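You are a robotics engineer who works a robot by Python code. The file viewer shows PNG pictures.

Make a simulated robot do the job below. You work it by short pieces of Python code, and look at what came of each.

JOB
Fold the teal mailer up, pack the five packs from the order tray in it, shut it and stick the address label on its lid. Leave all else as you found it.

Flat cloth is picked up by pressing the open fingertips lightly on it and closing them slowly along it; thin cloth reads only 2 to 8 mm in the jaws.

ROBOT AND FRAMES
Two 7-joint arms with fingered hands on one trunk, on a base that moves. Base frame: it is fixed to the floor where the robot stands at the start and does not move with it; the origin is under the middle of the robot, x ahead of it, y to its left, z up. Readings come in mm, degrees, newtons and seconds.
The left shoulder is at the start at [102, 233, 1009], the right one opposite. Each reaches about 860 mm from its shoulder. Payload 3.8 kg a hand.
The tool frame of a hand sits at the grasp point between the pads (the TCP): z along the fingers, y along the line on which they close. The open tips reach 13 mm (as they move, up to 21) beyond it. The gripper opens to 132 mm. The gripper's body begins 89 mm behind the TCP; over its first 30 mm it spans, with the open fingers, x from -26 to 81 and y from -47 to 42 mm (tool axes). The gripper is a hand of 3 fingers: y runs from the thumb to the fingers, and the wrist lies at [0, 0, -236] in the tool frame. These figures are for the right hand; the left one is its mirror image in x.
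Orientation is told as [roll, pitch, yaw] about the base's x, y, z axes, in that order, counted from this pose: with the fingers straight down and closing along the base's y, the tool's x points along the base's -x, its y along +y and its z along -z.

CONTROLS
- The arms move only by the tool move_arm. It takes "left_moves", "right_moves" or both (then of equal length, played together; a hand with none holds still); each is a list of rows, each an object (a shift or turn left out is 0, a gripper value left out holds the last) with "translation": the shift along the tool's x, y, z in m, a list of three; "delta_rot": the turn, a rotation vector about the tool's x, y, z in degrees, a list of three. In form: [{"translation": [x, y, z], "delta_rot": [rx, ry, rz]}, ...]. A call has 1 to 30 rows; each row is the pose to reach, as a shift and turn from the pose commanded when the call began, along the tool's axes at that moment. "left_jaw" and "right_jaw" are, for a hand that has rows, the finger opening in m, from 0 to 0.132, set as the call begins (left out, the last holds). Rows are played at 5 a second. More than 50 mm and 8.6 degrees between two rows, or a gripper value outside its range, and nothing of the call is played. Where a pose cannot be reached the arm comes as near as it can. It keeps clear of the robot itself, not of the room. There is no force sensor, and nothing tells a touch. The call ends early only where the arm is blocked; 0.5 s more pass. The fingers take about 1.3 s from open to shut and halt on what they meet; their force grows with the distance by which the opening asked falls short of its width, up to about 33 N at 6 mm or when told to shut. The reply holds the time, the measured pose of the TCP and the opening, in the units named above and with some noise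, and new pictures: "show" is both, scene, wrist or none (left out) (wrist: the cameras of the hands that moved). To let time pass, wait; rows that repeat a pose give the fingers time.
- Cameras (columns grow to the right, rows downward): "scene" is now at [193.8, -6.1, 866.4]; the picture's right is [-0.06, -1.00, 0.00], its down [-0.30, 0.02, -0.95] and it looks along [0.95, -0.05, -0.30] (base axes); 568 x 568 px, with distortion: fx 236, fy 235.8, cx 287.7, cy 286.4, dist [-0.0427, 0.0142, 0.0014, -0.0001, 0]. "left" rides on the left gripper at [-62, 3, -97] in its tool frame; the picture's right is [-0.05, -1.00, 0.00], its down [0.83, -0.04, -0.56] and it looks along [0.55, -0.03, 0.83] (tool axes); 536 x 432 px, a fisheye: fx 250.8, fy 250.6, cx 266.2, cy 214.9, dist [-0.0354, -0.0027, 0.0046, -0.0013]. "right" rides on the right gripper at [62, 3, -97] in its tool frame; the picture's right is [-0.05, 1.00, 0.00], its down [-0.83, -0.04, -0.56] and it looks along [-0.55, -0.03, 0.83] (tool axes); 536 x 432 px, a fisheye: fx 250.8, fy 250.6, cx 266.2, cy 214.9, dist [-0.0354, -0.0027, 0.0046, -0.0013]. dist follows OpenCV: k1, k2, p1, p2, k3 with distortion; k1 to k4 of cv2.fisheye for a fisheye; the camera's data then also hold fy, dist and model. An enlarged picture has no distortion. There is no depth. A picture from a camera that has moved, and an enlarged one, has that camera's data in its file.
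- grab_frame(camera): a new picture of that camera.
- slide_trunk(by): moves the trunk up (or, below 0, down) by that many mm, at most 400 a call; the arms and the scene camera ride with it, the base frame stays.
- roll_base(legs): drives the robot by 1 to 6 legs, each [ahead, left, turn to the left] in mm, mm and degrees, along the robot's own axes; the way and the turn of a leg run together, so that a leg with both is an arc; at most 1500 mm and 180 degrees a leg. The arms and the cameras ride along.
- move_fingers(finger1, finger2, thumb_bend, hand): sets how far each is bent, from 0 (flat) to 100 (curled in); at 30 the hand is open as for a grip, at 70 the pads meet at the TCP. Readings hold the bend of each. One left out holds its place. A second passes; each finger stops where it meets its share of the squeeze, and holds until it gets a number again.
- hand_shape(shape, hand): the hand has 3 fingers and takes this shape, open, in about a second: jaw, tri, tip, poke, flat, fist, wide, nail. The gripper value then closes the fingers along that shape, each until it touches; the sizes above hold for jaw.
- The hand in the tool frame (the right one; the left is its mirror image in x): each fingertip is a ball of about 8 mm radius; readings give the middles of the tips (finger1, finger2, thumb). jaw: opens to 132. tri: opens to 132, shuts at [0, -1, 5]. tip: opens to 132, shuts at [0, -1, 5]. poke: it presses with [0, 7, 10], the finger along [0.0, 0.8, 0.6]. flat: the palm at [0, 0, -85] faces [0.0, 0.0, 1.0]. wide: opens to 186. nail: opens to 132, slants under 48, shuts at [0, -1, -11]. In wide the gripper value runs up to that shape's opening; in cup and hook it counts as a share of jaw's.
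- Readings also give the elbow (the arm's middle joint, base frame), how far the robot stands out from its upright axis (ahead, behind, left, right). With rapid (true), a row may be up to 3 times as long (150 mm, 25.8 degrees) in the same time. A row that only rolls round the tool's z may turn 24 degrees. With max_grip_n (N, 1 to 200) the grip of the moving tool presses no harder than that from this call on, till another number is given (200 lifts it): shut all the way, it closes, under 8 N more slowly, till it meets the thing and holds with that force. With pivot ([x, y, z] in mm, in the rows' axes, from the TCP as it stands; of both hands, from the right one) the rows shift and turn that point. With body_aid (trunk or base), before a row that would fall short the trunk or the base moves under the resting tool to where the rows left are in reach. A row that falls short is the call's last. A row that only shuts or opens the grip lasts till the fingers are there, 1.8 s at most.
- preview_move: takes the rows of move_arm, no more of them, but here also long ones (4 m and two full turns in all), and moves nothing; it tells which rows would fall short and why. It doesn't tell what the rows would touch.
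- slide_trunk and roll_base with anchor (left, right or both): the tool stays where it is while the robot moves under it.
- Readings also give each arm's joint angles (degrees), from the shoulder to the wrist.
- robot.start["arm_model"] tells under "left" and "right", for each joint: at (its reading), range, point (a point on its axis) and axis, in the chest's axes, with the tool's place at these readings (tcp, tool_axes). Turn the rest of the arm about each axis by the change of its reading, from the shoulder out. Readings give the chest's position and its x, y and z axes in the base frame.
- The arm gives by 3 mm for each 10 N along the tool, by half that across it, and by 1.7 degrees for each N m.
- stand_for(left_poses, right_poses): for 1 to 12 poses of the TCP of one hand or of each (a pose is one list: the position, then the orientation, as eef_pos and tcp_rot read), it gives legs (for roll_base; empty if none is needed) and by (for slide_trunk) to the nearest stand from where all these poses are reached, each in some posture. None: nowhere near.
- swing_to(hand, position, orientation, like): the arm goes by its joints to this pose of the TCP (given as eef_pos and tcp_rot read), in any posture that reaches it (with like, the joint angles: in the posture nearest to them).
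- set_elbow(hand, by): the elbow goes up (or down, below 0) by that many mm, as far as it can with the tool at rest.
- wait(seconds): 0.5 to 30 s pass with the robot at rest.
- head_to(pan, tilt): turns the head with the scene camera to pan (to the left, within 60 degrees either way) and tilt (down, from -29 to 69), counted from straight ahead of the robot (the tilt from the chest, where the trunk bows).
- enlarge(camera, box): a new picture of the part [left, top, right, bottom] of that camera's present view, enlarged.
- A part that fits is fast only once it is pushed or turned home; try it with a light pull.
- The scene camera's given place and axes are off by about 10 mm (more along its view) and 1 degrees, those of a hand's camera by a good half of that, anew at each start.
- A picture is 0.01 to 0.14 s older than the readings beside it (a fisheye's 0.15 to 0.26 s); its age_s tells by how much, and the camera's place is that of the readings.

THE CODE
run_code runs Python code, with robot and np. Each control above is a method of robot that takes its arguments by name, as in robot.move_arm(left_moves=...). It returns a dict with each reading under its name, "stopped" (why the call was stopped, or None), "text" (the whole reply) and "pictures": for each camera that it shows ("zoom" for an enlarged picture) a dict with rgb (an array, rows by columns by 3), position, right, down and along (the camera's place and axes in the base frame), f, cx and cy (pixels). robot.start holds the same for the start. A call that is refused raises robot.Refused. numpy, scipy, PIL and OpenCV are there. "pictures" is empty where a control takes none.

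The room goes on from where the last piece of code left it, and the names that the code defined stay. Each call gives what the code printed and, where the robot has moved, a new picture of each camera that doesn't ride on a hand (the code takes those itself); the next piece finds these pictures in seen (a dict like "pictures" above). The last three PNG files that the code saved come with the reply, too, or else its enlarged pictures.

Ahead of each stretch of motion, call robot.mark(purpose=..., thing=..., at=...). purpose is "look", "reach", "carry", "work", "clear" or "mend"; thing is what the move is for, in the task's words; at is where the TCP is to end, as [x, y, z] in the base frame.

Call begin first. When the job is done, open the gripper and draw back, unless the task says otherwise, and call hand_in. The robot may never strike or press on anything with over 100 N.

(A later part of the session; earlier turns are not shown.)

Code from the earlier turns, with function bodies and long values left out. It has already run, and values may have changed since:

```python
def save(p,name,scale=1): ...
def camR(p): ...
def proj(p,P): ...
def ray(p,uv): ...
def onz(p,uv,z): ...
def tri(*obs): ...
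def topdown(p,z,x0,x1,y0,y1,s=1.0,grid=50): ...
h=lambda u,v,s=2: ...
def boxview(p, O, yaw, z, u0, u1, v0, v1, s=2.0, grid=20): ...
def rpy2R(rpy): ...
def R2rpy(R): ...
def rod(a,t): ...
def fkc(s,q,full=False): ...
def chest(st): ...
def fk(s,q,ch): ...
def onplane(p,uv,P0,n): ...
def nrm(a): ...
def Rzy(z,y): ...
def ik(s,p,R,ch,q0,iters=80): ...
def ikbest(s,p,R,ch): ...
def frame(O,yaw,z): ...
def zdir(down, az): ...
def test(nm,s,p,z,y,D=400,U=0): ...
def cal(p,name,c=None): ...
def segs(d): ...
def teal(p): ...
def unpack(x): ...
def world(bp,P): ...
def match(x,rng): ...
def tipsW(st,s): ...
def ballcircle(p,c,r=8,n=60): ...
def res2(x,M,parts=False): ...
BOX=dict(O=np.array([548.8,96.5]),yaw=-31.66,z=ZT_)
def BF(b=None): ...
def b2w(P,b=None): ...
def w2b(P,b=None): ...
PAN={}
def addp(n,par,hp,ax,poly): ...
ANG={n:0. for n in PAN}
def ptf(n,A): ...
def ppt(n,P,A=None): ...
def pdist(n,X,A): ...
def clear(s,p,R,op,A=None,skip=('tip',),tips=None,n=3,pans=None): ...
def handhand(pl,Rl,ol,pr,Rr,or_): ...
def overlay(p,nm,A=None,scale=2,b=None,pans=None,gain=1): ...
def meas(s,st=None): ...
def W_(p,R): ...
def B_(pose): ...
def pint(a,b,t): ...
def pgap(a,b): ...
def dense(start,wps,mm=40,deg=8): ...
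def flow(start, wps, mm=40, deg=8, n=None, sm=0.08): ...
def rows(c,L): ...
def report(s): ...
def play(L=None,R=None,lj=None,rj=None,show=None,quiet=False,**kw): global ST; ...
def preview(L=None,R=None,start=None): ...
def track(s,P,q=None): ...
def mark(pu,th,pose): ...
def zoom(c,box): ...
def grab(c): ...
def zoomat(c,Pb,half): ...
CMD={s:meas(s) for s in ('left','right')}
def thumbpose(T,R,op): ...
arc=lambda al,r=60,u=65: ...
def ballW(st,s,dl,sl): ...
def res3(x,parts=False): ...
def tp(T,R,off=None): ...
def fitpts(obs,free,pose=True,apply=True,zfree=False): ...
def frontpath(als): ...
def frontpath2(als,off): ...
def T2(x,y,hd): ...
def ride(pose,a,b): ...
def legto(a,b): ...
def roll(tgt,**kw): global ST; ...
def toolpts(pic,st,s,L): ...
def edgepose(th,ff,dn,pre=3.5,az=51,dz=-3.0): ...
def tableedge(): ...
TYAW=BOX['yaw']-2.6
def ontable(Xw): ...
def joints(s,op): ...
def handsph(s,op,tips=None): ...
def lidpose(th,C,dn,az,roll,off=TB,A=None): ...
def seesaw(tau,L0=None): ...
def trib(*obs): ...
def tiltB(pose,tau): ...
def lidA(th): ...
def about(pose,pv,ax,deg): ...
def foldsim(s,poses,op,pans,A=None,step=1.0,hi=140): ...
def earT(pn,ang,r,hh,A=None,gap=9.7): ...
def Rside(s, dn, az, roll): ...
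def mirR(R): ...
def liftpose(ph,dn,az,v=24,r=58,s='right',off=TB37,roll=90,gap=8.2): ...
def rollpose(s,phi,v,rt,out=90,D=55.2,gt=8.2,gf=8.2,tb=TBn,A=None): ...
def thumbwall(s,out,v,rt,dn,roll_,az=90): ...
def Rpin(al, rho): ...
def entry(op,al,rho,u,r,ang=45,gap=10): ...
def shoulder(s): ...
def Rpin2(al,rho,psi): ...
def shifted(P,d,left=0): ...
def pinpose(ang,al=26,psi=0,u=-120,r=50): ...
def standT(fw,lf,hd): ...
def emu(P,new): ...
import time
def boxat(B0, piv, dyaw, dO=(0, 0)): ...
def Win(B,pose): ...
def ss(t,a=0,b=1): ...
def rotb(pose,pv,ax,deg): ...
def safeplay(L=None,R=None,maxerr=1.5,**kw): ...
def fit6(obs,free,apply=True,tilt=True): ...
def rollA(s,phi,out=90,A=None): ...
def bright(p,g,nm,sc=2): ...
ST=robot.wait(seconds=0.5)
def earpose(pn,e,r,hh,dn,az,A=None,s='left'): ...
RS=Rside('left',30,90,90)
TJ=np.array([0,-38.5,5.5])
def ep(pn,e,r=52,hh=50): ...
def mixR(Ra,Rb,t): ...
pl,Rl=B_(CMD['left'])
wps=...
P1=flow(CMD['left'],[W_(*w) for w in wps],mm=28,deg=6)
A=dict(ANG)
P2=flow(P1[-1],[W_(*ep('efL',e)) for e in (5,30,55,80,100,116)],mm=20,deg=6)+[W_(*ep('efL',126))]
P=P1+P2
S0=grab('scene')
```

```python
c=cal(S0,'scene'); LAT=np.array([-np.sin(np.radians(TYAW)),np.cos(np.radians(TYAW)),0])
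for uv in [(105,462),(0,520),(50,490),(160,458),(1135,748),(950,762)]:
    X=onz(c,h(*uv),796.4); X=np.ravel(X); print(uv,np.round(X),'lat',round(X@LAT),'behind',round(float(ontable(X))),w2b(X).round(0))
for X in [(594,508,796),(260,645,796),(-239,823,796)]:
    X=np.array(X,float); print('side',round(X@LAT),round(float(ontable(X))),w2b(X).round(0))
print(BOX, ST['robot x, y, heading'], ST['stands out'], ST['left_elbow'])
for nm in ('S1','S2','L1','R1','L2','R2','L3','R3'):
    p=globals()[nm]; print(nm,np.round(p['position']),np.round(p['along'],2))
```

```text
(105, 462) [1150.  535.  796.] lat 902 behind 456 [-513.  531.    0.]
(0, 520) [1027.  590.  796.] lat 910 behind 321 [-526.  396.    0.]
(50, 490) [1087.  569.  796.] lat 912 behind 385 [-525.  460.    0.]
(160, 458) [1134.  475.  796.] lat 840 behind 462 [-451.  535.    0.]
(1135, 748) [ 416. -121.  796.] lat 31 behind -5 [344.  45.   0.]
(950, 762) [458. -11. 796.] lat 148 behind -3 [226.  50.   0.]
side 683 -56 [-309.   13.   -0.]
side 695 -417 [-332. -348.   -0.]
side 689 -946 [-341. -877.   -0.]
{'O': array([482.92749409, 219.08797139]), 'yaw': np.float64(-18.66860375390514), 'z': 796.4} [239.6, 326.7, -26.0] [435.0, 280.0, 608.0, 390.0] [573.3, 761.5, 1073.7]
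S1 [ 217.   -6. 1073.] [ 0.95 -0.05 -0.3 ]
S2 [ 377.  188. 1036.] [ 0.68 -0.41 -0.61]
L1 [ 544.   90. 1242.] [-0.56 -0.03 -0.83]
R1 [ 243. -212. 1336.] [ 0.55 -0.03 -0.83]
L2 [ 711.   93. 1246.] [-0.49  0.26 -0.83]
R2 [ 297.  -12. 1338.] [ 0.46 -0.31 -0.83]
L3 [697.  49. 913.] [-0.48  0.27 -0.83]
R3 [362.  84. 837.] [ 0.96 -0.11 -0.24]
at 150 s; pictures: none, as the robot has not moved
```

```python
P=flow(CMD['left'],[W_(np.array([-165,80,62.]),RS),W_(np.array([-225,55,85.]),Rside('left',25,82,90))],mm=28,deg=5)
A=dict(ANG);A.update(ebL=68,efL=68)
print([clear('left',*B_(X),60,A,skip=(),n=1)[0] for X in P])
mark('clear','left ears of the mailer',P[-1])
safeplay(L=P)
cur=np.array(ST['robot x, y, heading']); new=standT(0,-275,cur[2])
mark('carry','the mailer, along the table',ride(CMD['right'],cur,new))
Lb0=B_(CMD['left']); Rb0=B_(CMD['right'])
roll(new)
time.sleep(0.5)
new2=np.array(ST['robot x, y, heading']); print(cur,new,new2)
Ob=ride((np.r_[BOX['O'],796.4],np.eye(3)),cur,new2)[0]; BOX['O']=Ob[:2]; BOX['yaw']+=new2[2]-cur[2]
ANG.update(ebL=72,efL=72)
report('left'); report('right')
S0=grab('scene'); L0=grab('left'); overlay(S0,'scene',ANG).save('o.png'); overlay(L0,'left',ANG).save('ol.png')
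```

```text
[(-8.2, 'ebL', 'thd'), (-4.0, 'efL', 'f2tip'), (17.7, 'efL', 'f2tip'), (39.9, 'efL', 'f2tip'), (60.4, 'inL', 'f1tip')]
  left tcp [-224.4   54.1   86.9] off [ 0.6 -0.9  1.9] rot off [ 0.3  0.1 -0.1] grip 60.1 q [-12, 84, -16, 120, -31, 37, -13] tips [[-219.7, 16.7, 74.0], [-208.9, 18.1, 95.2], [-225.3, 93.3, 85.0]]
base [147.6  67.7 -26. ] stopped None
  left tcp [50.2 45.9 85.9] off [ 0.4 -4.9  0.9] rot off [ 0.2  0.1 -0.1] grip 59.7 q [-11, 84, -16, 120, -31, 38, -13] tips [[55.0, 8.5, 73.0], [65.8, 9.9, 94.2], [49.4, 85.1, 84.0]]
  right tcp [330.2  76.9  17.9] off [-2.6 -4.8  9.4] rot off [-0.2  0.6  0.5] grip 127.3 q [69, 34, -71, 110, -113, 90, 112] tips [[302.2, 11.1, 13.8], [282.0, 23.9, 13.5], [370.1, 139.1, 12.8]]
[239.6 326.7 -26. ] [144.05214665  68.83257724 -26.        ] [147.6  67.7 -26. ]
  left tcp [-224.6   50.1   85.9] off [ 0.4 -4.9  0.9] rot off [ 0.2  0.1 -0.1] grip 59.7 q [-11, 84, -16, 120, -31, 38, -13] tips [[-219.8, 12.8, 73.0], [-209.0, 14.2, 94.2], [-225.5, 89.4, 84.0]]
  right tcp [55.4 81.2 17.9] off [-2.6 -4.8  9.4] rot off [-0.2  0.6  0.5] grip 127.3 q [69, 34, -71, 110, -113, 90, 112] tips [[27.3, 15.4, 13.8], [7.1, 28.1, 13.5], [95.3, 143.3, 12.8]]
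at 155 s; pictures: scene, o.png, ol.png
```

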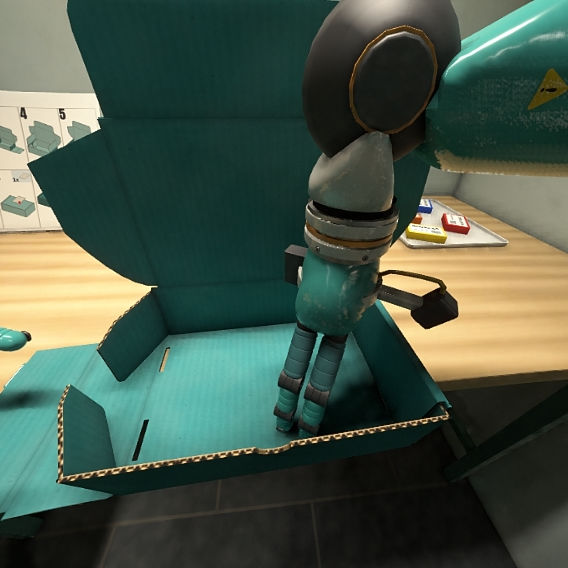

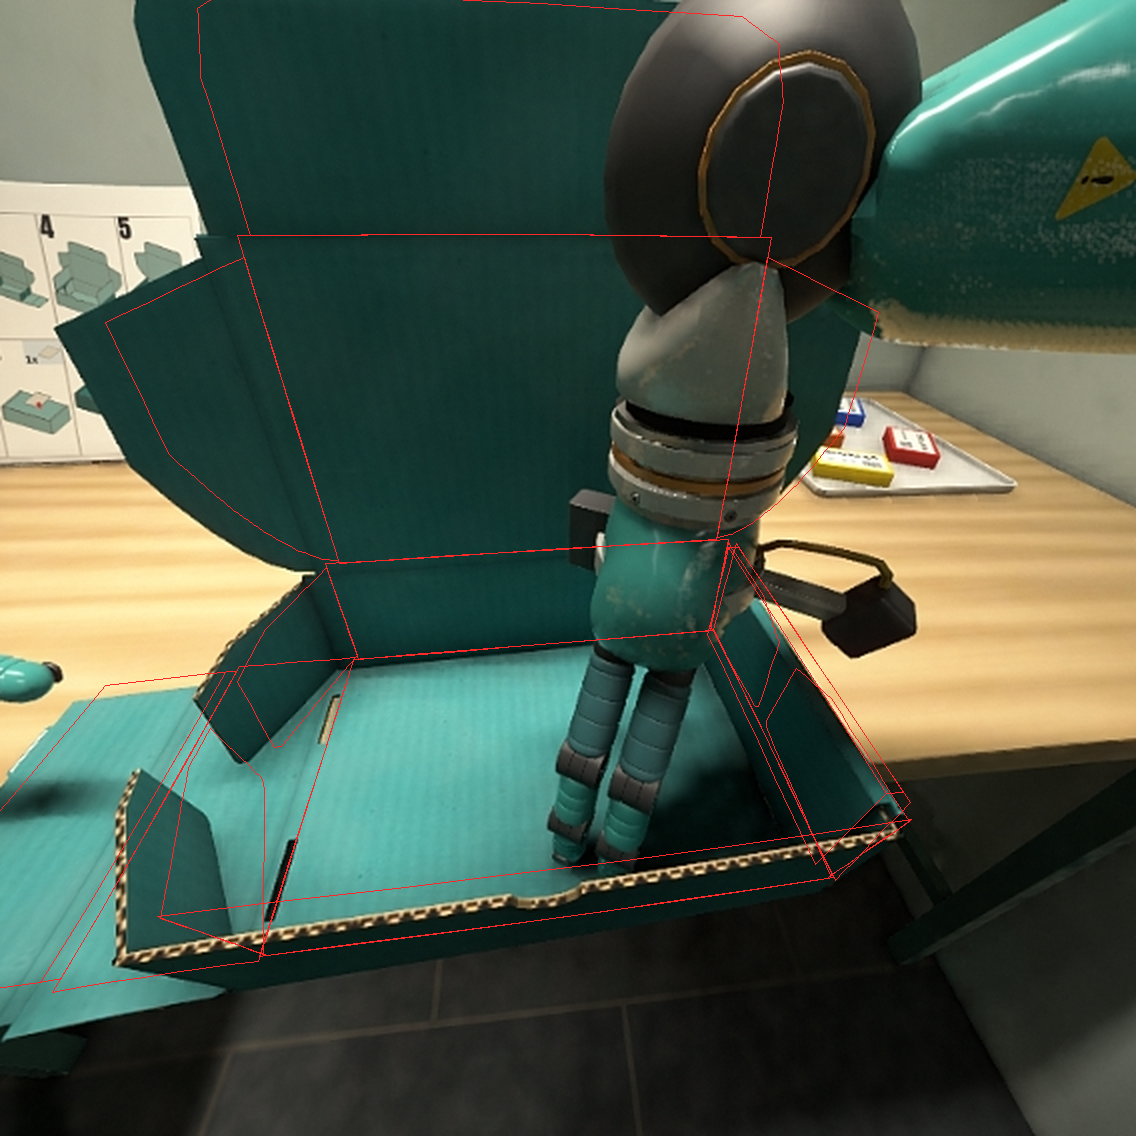

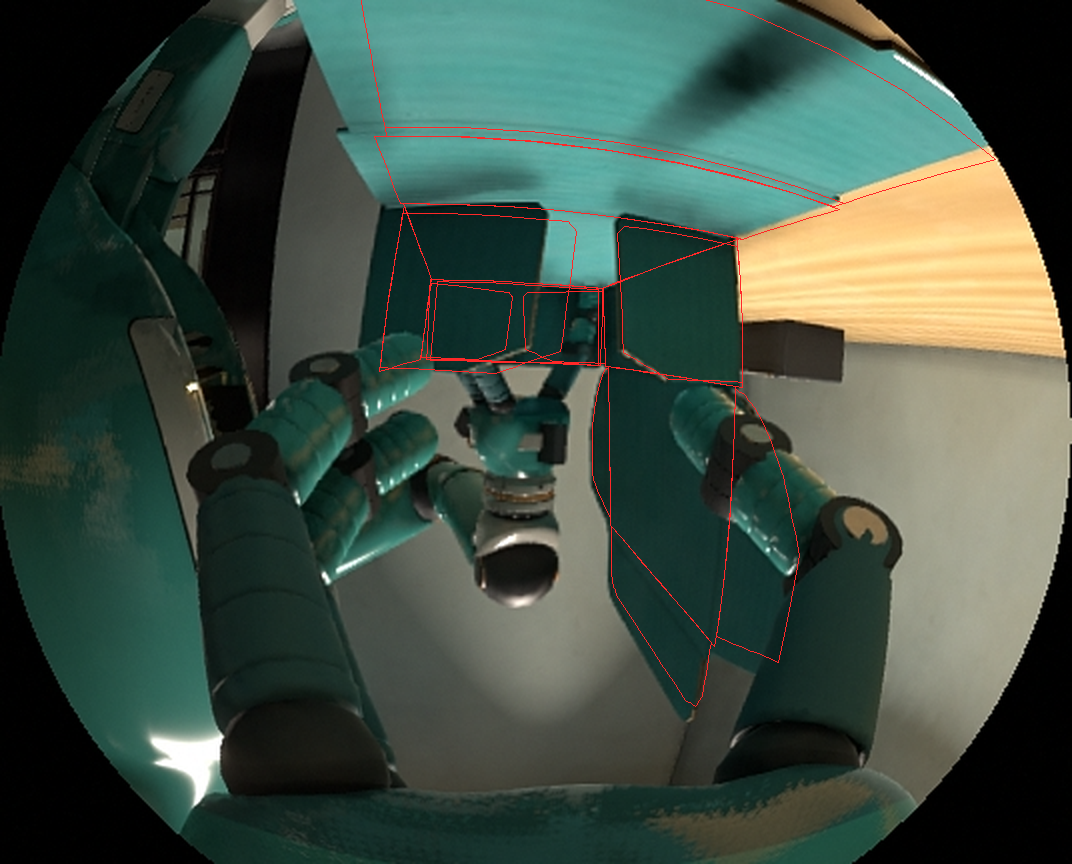

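```python
dL=meas('left')[0]-CMD['left'][0]-np.array([0,0,1.0]); dL[2]=0
CMD['left']=(CMD['left'][0]+dL,CMD['left'][1]); CMD['right']=(CMD['right'][0]+dL,CMD['right'][1])
Z=zoom('scene',[40,270,300,520]); save(Z,'z.png',2); save(L0,'l0.png',2); save(S0,'s0.png',2)
```

```text
at 155 s; pictures: z.png, l0.png, s0.png
```

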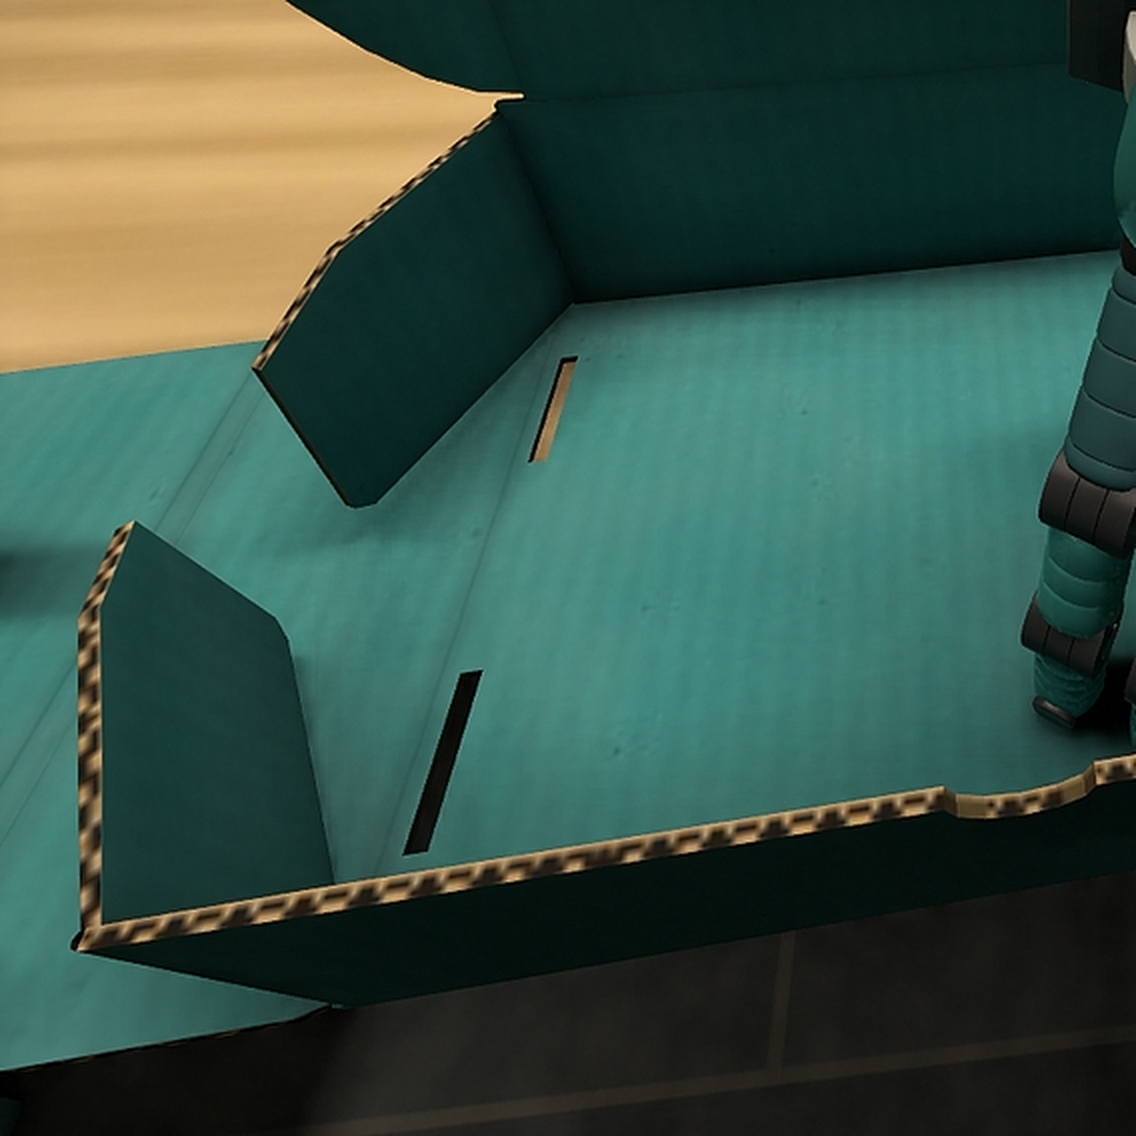

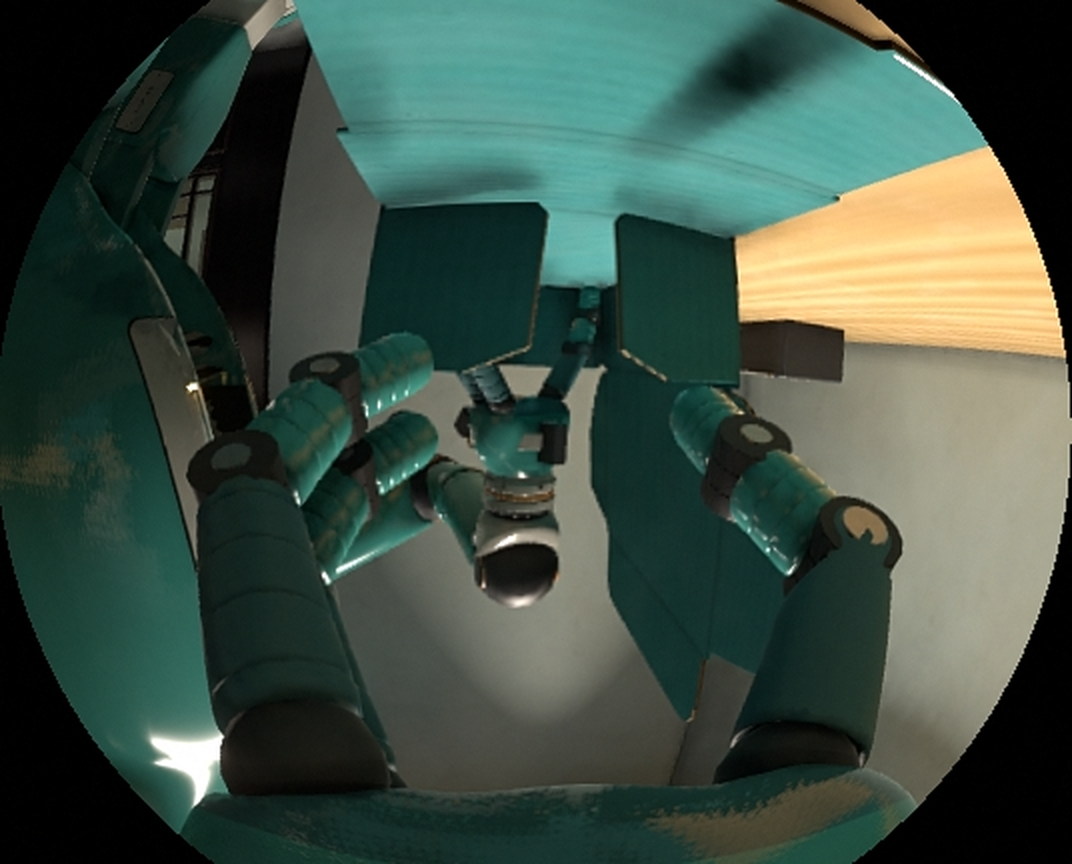

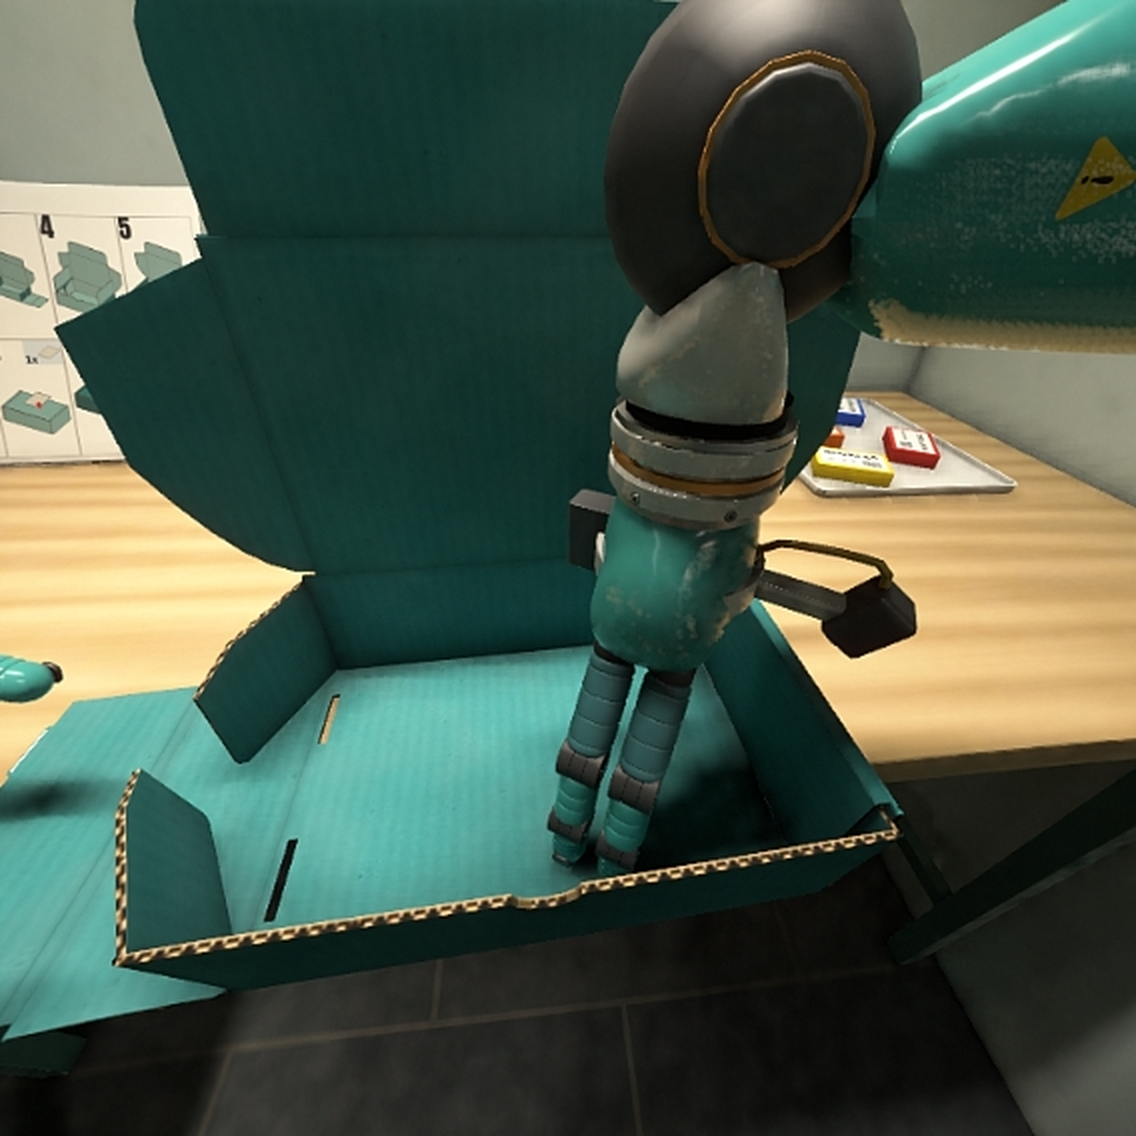

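```python
obs=[(Z,'scene','base',(-120,38.2,3),h(443,762)),(Z,'scene','base',(-120,124.8,3),h(553,409)),(Z,'scene','front',(-123.5,-75.5,1.5),h(88,939)),(Z,'scene','front',(-123.5,0,0),h(335,1007)),
(Z,'scene','efL',(-201,-57.5,1.5),h(127,523)),(Z,'scene','ebL',(-201,220.5,1.5),h(258,368)),(Z,'scene','back',(-123.5,239.5,3),h(497,102)),(Z,'scene','base',(-122,161.5,3),h(573,303)),
(S0,'scene','lid',(-115.5,399,3),h(195,235)),(S0,'scene','flL',(-181,368.5,3),h(54,329)),(S0,'scene','front',(123.5,-75.5,1.5),h(897,831)),(S0,'scene','front',(123.5,0,0),h(822,891)),(S0,'scene','outL',(-202,-1.5,3),h(6,1037)),(S0,'scene','inL',(-282.3,157.5,3),h(74,702)),
(L0,'left','outL',(-202,-1.5,3),h(337,131)),(L0,'left','outL',(-202,164.5,3),h(839,200)),(L0,'left','efL',(-201,-57.5,1.5),h(531,347)),(L0,'left','ebL',(-201,220.5,1.5),h(620,348))]
x=fit6(obs,['front','back','efL','ebL'],tilt=False)
report('left'); report('right')
print(shoulder('left').round(0),shoulder('right').round(0),[round(-ontable(b2w(np.array([u,0,0.]))),1) for u in (-260,0,126)],'lat',round(np.r_[BOX['O'],0]@LAT))
TO=np.array([0,-72.5,4.5]); FO=np.array([0,72.3,5.0])
def hookpose(psi,fu=-131,fw=52,tw=11.2,fv=81.5):
    tau=np.arcsin((fw-tw)/144.8); ps=np.radians(psi)
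    y=np.array([-np.cos(tau)*np.cos(ps),-np.cos(tau)*np.sin(ps),np.sin(tau)]); x=np.array([np.sin(ps),-np.cos(ps),0]); R=np.c_[x,y,np.cross(x,y)]
    return np.array([fu,fv,fw])-R@FO,R
for psi in (15,22,28):
    hp=hookpose(psi); A=dict(ANG); A.update(efL=93,ebL=88,outL=62)
    print(psi,hp[0].round(0),(hp[0]+hp[1]@TO).round(0),track('right',dense(CMD['right'],[W_(*hp)])),clear('right',*hp,127,A,skip=(),n=4))
```

```text
d [-8.1 -6.2 -0. ] rot u,v,w [ 0.   -0.    1.35] {'front': np.float64(84.8), 'back': np.float64(85.9), 'efL': np.float64(60.6), 'ebL': np.float64(65.8)} res mm [2.2 1.2 2.5 4.4 0.7 0.3 1.1 2.2 0.9 0.6 2.  1.1 1.7 0.5 1.4 0.9 0.7 0.7]
  left tcp [-217.    61.4   85.9] off [0.  0.  0.9] rot off [ 0.2  0.1 -0.1] grip 59.7 q [-11, 84, -16, 120, -31, 38, -13] tips [[-213.1, 24.0, 73.0], [-202.3, 25.1, 94.2], [-216.9, 100.7, 84.0]]
  right tcp [63.7 85.8 17.9] off [-3.   0.1  9.4] rot off [-0.2  0.6  0.5] grip 127.3 q [69, 34, -71, 110, -113, 90, 112] tips [[34.0, 20.7, 13.8], [14.1, 33.9, 13.5], [105.0, 147.0, 12.8]]
[-260. -211.  397.] [ 214. -284.  397.] [np.float64(76.0), np.float64(62.3), np.float64(55.7)] lat 104
15 [-63. 100.  36.] [  3. 117.  12.] (array([  75.,   23.,  -71.,   97., -104.,   76.,  152.]), np.float64(0.0), np.float64(20.1)) [(-7.6, 'ebL', 'f2d'), (-7.3, 'efL', 'f1d'), (-0.7, 'base', 'thtip'), (2.3, 'table', 'thtip')]
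22 [-65. 108.  36.] [ -2. 134.  12.] (array([ 78.,  22., -73.,  93., -99.,  75., 143.]), np.float64(0.0), np.float64(29.4)) [(-8.3, 'efL', 'f1d'), (-6.0, 'ebL', 'f2d'), (-0.7, 'base', 'thtip'), (2.3, 'table', 'thtip')]
28 [-69. 115.  36.] [ -8. 147.  12.] (array([ 79.,  20., -73.,  89., -97.,  76., 134.]), np.float64(0.0), np.float64(30.0)) [(-9.0, 'tuck', 'wrist'), (-7.4, 'efL', 'f1d'), (-4.6, 'ebL', 'f2d'), (-2.0, 'lid', 'wrist')]
at 155 s; pictures: none, as the robot has not moved
```

```python
def lpose(ph,dn,az,roll_,v,r,gap=8.2,A=None):
    A=dict(ANG if A is None else A); A['outL']=ph
    T=ppt('outL',np.array([-(126.5+r),v,-gap]),A); R=Rside('left',dn,az,roll_)
    return T-R@TJ,R
pl,Rl=B_(CMD['left']); RU=Rside('left',-12,55,90)
def thumbat(T,R): return np.array(T,float)-R@TJ,R
Lw=[thumbat([-245,55,80],mixR(Rl,RU,0.25)),thumbat([-272,-10,55],mixR(Rl,RU,0.55)),thumbat([-280,-38,12],mixR(Rl,RU,0.85)),thumbat([-277,-28,-20],RU),thumbat([-266,5,-20],RU),thumbat([-259,28,-15],RU)]
pr,Rr_=B_(CMD['right']); psi=13
hp=hookpose(psi,fu=-136); RH=hp[1]
def fingat(F,R=RH): return np.array(F,float)-R@FO,R
Rw=[(pr+[0,0,35],Rr_),(np.array([20,88,70.]),mixR(Rr_,RH,0.4)),(np.array([-50,92,80.]),mixR(Rr_,RH,0.85)),fingat([-168,77,95]),fingat([-184,74,80]),fingat([-180,74,66]),fingat([-160,81,64]),fingat([-146,81.5,59])]
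n=17
PL=flow(CMD['left'],[W_(*w) for w in Lw],n=n+3)
PR=flow(CMD['right'],[W_(*w) for w in Rw],n=n)+[W_(*fingat([-139,81.5,54])),W_(*fingat([-136,81.5,49])),W_(*fingat([-136,81.5,45]))]
fs=foldsim('right',PR,127,['efL','ebL'])
for X,Y,f in zip(PL,PR,fs):
    a=B_(X);b=B_(Y)
    print(a[0].round(0),clear('left',*a,60,ANG,skip=(),n=1)[0],'|',b[0].round(0),clear('right',*b,127,ANG,skip=(),n=1,pans=[k for k in PAN if k not in('efL','ebL')])[0],f,round(float(np.atleast_1d(handhand(*a,60,*b,127))[0])))
print(track('left',PL),track('right',PR))
print(max(pgap(a,b)[0] for a,b in zip([CMD['left']]+PL,PL)),max(pgap(a,b)[1] for a,b in zip([CMD['left']]+PL,PL)),max(pgap(a,b)[0] for a,b in zip([CMD['right']]+PR,PR)),max(pgap(a,b)[1] for a,b in zip([CMD['right']]+PR,PR)))
```

```text
[-223.   50.   84.] (55.9, 'efL', 'f2tip') | [67. 86. 27.] (2.1, 'inR', 'thtip') [61, '', 134, 66, '', 171] 214
[-229.   39.   83.] (57.5, 'inL', 'f1tip') | [60. 86. 44.] (6.5, 'inR', 'thtip') [61, '', 126, 66, '', 162] 210
[-235.   28.   81.] (56.9, 'inL', 'f1tip') | [50. 87. 53.] (12.9, 'inR', 'thtip') [61, '', 116, 66, '', 150] 204
[-240.   16.   79.] (57.4, 'inL', 'f1tip') | [41. 87. 58.] (17.7, 'back', 'thtip') [61, '', 106, 66, '', 137] 199
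[-245.    4.   75.] (59.2, 'inL', 'f1tip') | [31. 87. 64.] (20.8, 'back', 'thtip') [61, '', 97, 66, '', 124] 196
[-250.   -9.   70.] (59.0, 'inL', 'thtip') | [21. 88. 68.] (23.8, 'back', 'thtip') [61, '', 88, 66, '', 111] 194
[-254.  -22.   65.] (54.1, 'inL', 'thtip') | [ 9. 89. 71.] (26.9, 'back', 'thtip') [61, '', 79, 66, '', 97] 191
[-258.  -34.   59.] (48.8, 'inL', 'thtip') | [-3. 89. 73.] (30.0, 'back', 'thtip') [61, '', 69, 66, '', 83] 187
[-261.  -44.   53.] (43.7, 'inL', 'thtip') | [-16.  90.  75.] (33.1, 'back', 'thtip') [61, '', 59, 66, '', 69] 184
[-263.  -52.   45.] (39.4, 'inL', 'thtip') | [-29.  91.  77.] (33.6, 'tuck', 'wrist') [61, '', 49, 66, '', 56] 182
[-264.  -58.   36.] (35.5, 'inL', 'thtip') | [-43.  91.  79.] (32.7, 'tuck', 'wrist') [61, '', 38, 66, '', 43] 176
[-264.  -64.   27.] (33.3, 'inL', 'thtip') | [-61.  92.  80.] (32.2, 'tuck', 'wrist') [61, '', 26, 66, '', 30] 169
[-264.  -68.   18.] (32.5, 'inL', 'thtip') | [-79.  92.  79.] (32.2, 'tuck', 'wrist') [61, '', 18, 66, '', 23] 162
[-264.  -69.    7.] (31.4, 'inL', 'thtip') | [-97.  92.  75.] (32.7, 'tuck', 'wrist') [61, '', 15, 66, '', 22] 154
[-262.  -68.   -4.] (29.8, 'inL', 'thtip') | [-107.   92.   60.] (23.3, 'base', 'thtip') [61, '', 7, 66, '', 19] 146
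[-259.  -59.  -15.] (24.6, 'inL', 'thtip') | [-95.  95.  48.] (11.0, 'base', 'thtip') [69, 'f1tip', [-205.0, -55.0, -7.0], 66, '', 4] 149
[-254.  -47.  -20.] (17.7, 'inL', 'thtip') | [-77.  97.  43.] (6.3, 'base', 'thtip') [87, 'f1d', [-201.0, -61.0, -8.0], 83, 'f2d', [-199.0, 226.0, -9.0]] 154
[-250.  -34.  -20.] (11.3, 'inL', 'thtip') | [-70.  97.  38.] (1.3, 'base', 'thtip') [93, 'f1d', [-200.0, -56.0, -9.0], 89, 'f2d', [-196.0, 232.0, -4.0]] 148
[-245.  -20.  -19.] (9.5, 'inL', 'thtip') | [-67.  97.  33.] (-3.7, 'base', 'thtip') [98, 'f1d', [-201.0, -62.0, -7.0], 95, 'f2d', [-195.0, 227.0, -8.0]] 138
[-241.   -7.  -16.] (6.7, 'inL', 'thtip') | [-67.  97.  29.] (-7.7, 'base', 'thtip') [99, 'f1d', [-201.0, -58.0, -9.0], 99, 'f2m', [-194.0, 232.0, -7.0]] 126
(array([-25.,  40., -19.,  89.,  -8.,  66., -63.]), np.float64(0.0), np.float64(23.2)) (array([  74.,   22.,  -72.,   97., -106.,   76.,  155.]), np.float64(0.0), np.float64(11.6))
14.274698238997834 2.8549396481408063 18.56676158249601 3.7140009571948758
at 155 s; pictures: none, as the robot has not moved
```

```python
hp=hookpose(psi,fu=-140,fw=53); RH=hp[1]
def fingat(F,R=RH): return np.array(F,float)-R@FO,R
Rw=[(pr+[-7,0,32],Rr_),(np.array([15,88,70.]),mixR(Rr_,RH,0.4)),(np.array([-52,92,80.]),mixR(Rr_,RH,0.85)),fingat([-170,77,95]),fingat([-186,74,78]),fingat([-180,74,61])]
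PR=flow(CMD['right'],[W_(*w) for w in Rw],n=10)+[W_(*fingat(F)) for F in ([-168,77,58.5],[-156,81,57.5],[-145,81.5,56],[-140.5,81.5,51.5],[-140,81.5,46.5])]
PL=flow(CMD['left'],[W_(*w) for w in Lw],n=15)
fs=foldsim('right',PR,127,['efL','ebL'])
cl=[]
for X,Y,f in zip(PL,PR,fs):
    a=B_(X);b=B_(Y); c1=clear('left',*a,60,ANG,skip=(),n=1)[0]; c2=clear('right',*b,127,ANG,skip=(),n=1,pans=[k for k in PAN if k not in('efL','ebL')])[0]
    print(c1,c2,f); cl.append((c1[0],c2[0]))
assert min(c[0] for c in cl)>4 and min(c[1] for c in cl[:-2])>2 and all(f[1]=='' and f[4]=='' for f in fs[:9])
mark('reach','left side panel and ears of the mailer',PL[-1])
safeplay(L=PL,R=PR)
print(ST['right_fingertips'])
time.sleep(0.3)
ANG.update(efL=92,ebL=90)
S0=grab('scene'); L0=grab('left'); R0=grab('right'); overlay(S0,'scene',ANG).save('o.png'); overlay(L0,'left',ANG).save('ol.png'); overlay(R0,'right',ANG).save('or.png')
```

```text
(58.4, 'inL', 'f1tip') (9.8, 'inR', 'thtip') [61, '', 125, 66, '', 162]
(57.0, 'inL', 'f1tip') (15.3, 'back', 'thtip') [61, '', 108, 66, '', 142]
(57.4, 'inL', 'f1tip') (20.0, 'back', 'thtip') [61, '', 94, 66, '', 122]
(60.1, 'inL', 'f1tip') (25.0, 'back', 'thtip') [61, '', 81, 66, '', 102]
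(55.7, 'inL', 'thtip') (29.9, 'back', 'thtip') [61, '', 66, 66, '', 80]
(48.8, 'inL', 'thtip') (33.7, 'tuck', 'wrist') [61, '', 51, 66, '', 59]
(42.2, 'inL', 'thtip') (32.2, 'tuck', 'wrist') [61, '', 35, 66, '', 40]
(36.7, 'inL', 'thtip') (31.7, 'tuck', 'wrist') [61, '', 19, 66, '', 24]
(33.3, 'inL', 'thtip') (32.4, 'tuck', 'wrist') [61, '', 15, 66, '', 23]
(32.2, 'inL', 'thtip') (7.3, 'base', 'thtip') [61, '', 3, 66, '', 15]
(30.7, 'inL', 'thtip') (4.8, 'base', 'thtip') [70, 'f1d', [-204.0, -61.0, -7.0], 66, '', 3]
(24.6, 'inL', 'thtip') (3.8, 'base', 'thtip') [80, 'f1d', [-203.0, -60.0, -9.0], 75, 'f2d', [-202.0, 224.0, -8.0]]
(15.3, 'inL', 'thtip') (2.3, 'base', 'thtip') [89, 'f1d', [-200.0, -58.0, -10.0], 84, 'f2d', [-198.0, 223.0, -9.0]]
(10.0, 'inL', 'thtip') (-2.2, 'base', 'thtip') [94, 'f1d', [-202.0, -65.0, -6.0], 91, 'f2d', [-196.0, 229.0, -8.0]]
(6.7, 'inL', 'thtip') (-7.2, 'base', 'thtip') [96, 'f1d', [-201.0, -60.0, -8.0], 95, 'f2m', [-194.0, 234.0, -5.0]]
  left tcp [-239.9   -5.5  -16.1] off [1.4 1.1 0. ] rot off [ 0.1  0.1 -0.3] grip 59.7 q [-26, 33, -10, 89, -19, 68, -54] tips [[-212.4, -32.3, -26.6], [-215.7, -34.7, -3.1], [-258.1, 29.3, -15.0]]
  right tcp [-74.1  96.7  41.9] off [-3.  -0.7 11.5] rot off [-0.   0.5  0.3] grip 127.8 q [68, 18, -62, 97, -111, 85, 152] tips [[-139.6, 68.5, 58.2], [-145.0, 92.3, 58.1], [-7.9, 112.3, 15.9]]
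[[12.4, 71.9, 5.3], [-12.0, 71.6, 5.4], [0.1, -72.7, 4.6]]
at 158 s; pictures: scene, o.png, ol.png, or.png
```

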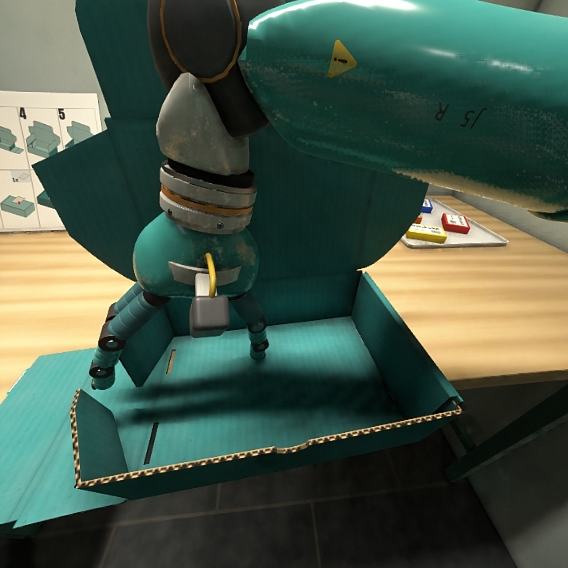

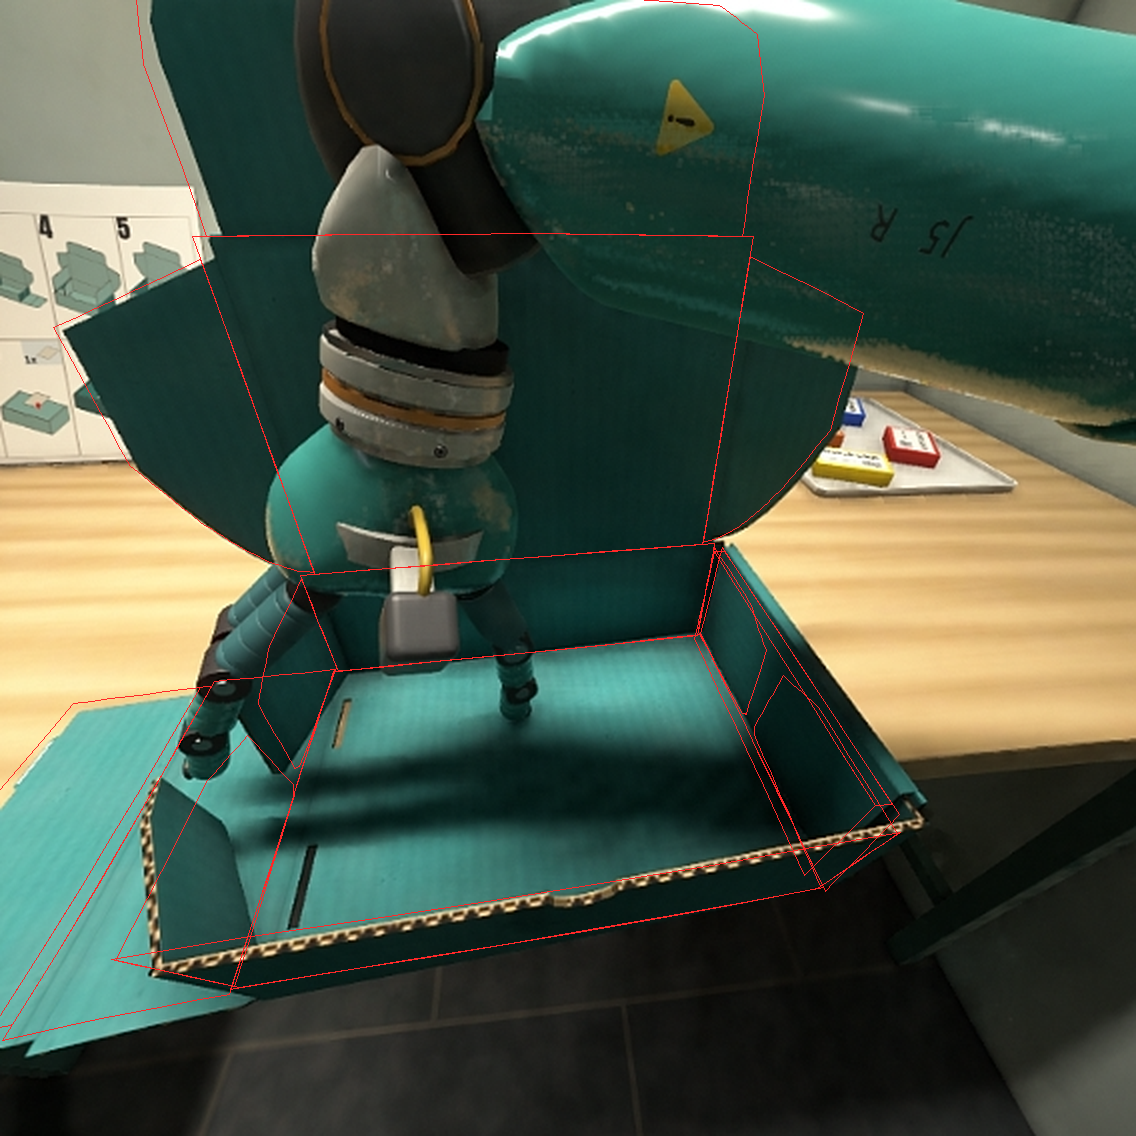

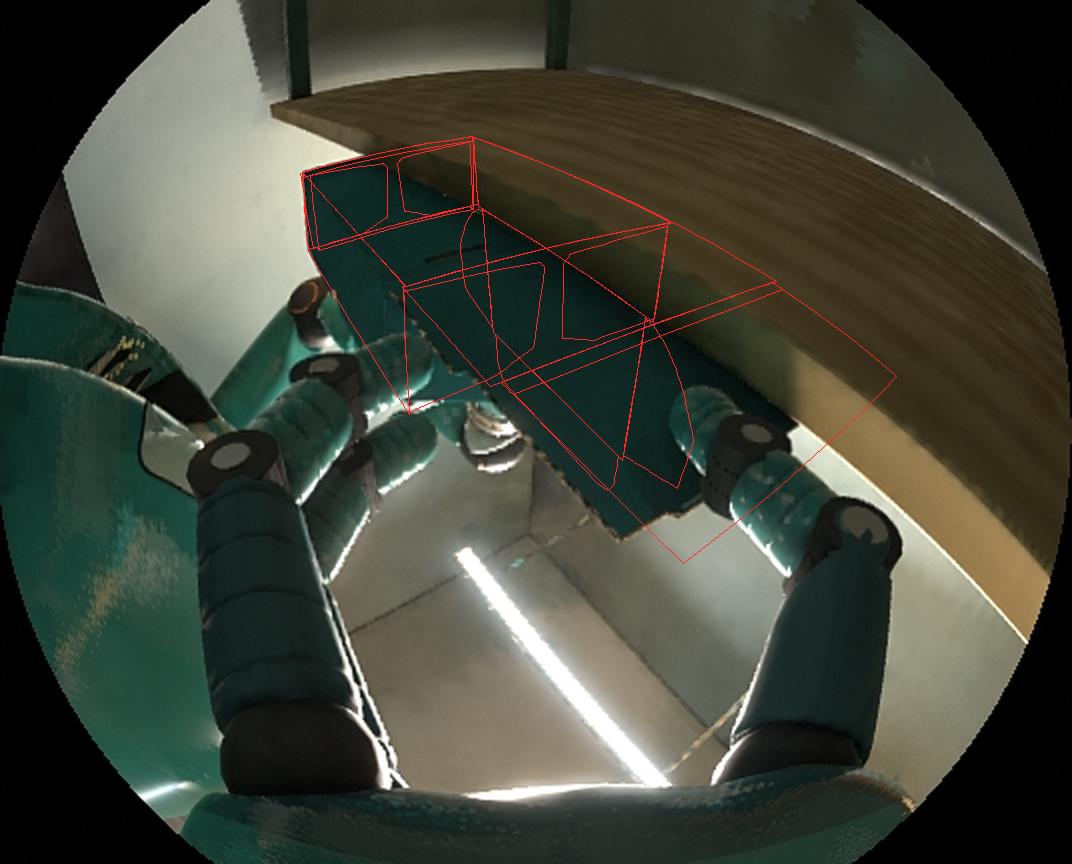

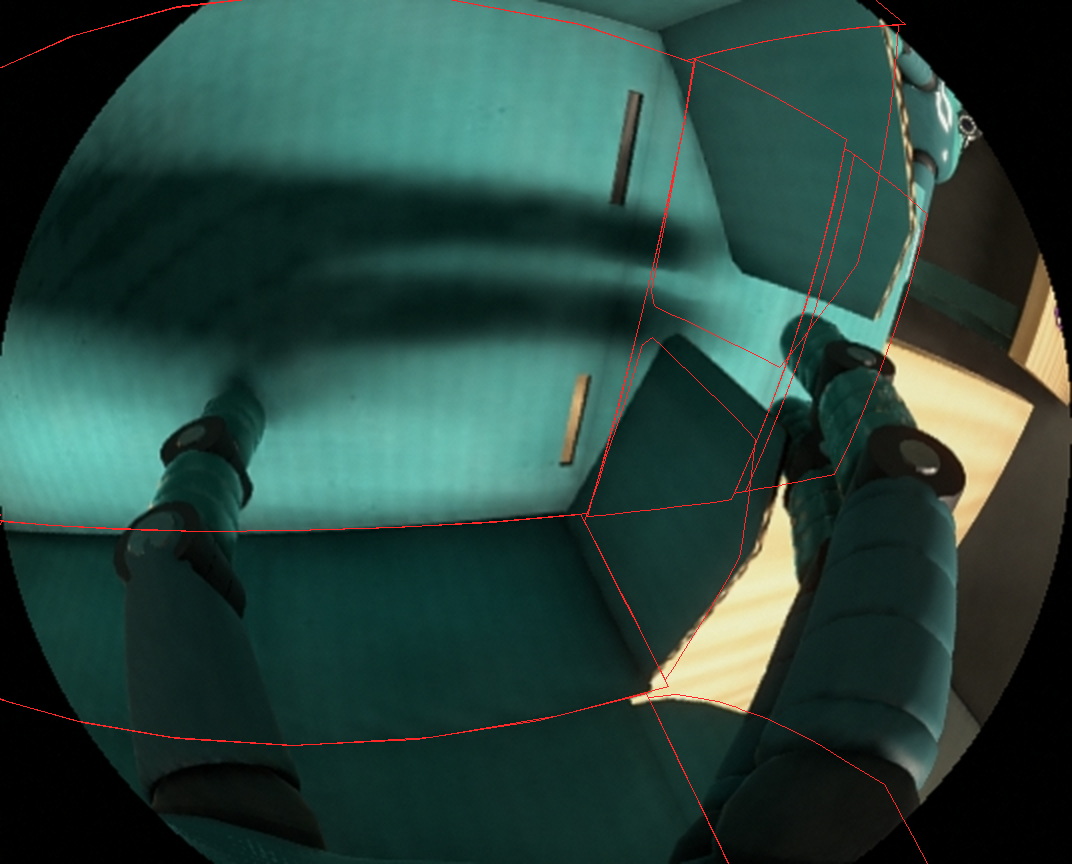

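```python
Z=zoom('scene',[40,270,300,520]); save(Z,'z.png',2); bright(R0,1.3,'r0.png'); save(S0,'s0.png',2)
```

```text
at 158 s; pictures: z.png, r0.png, s0.png
```

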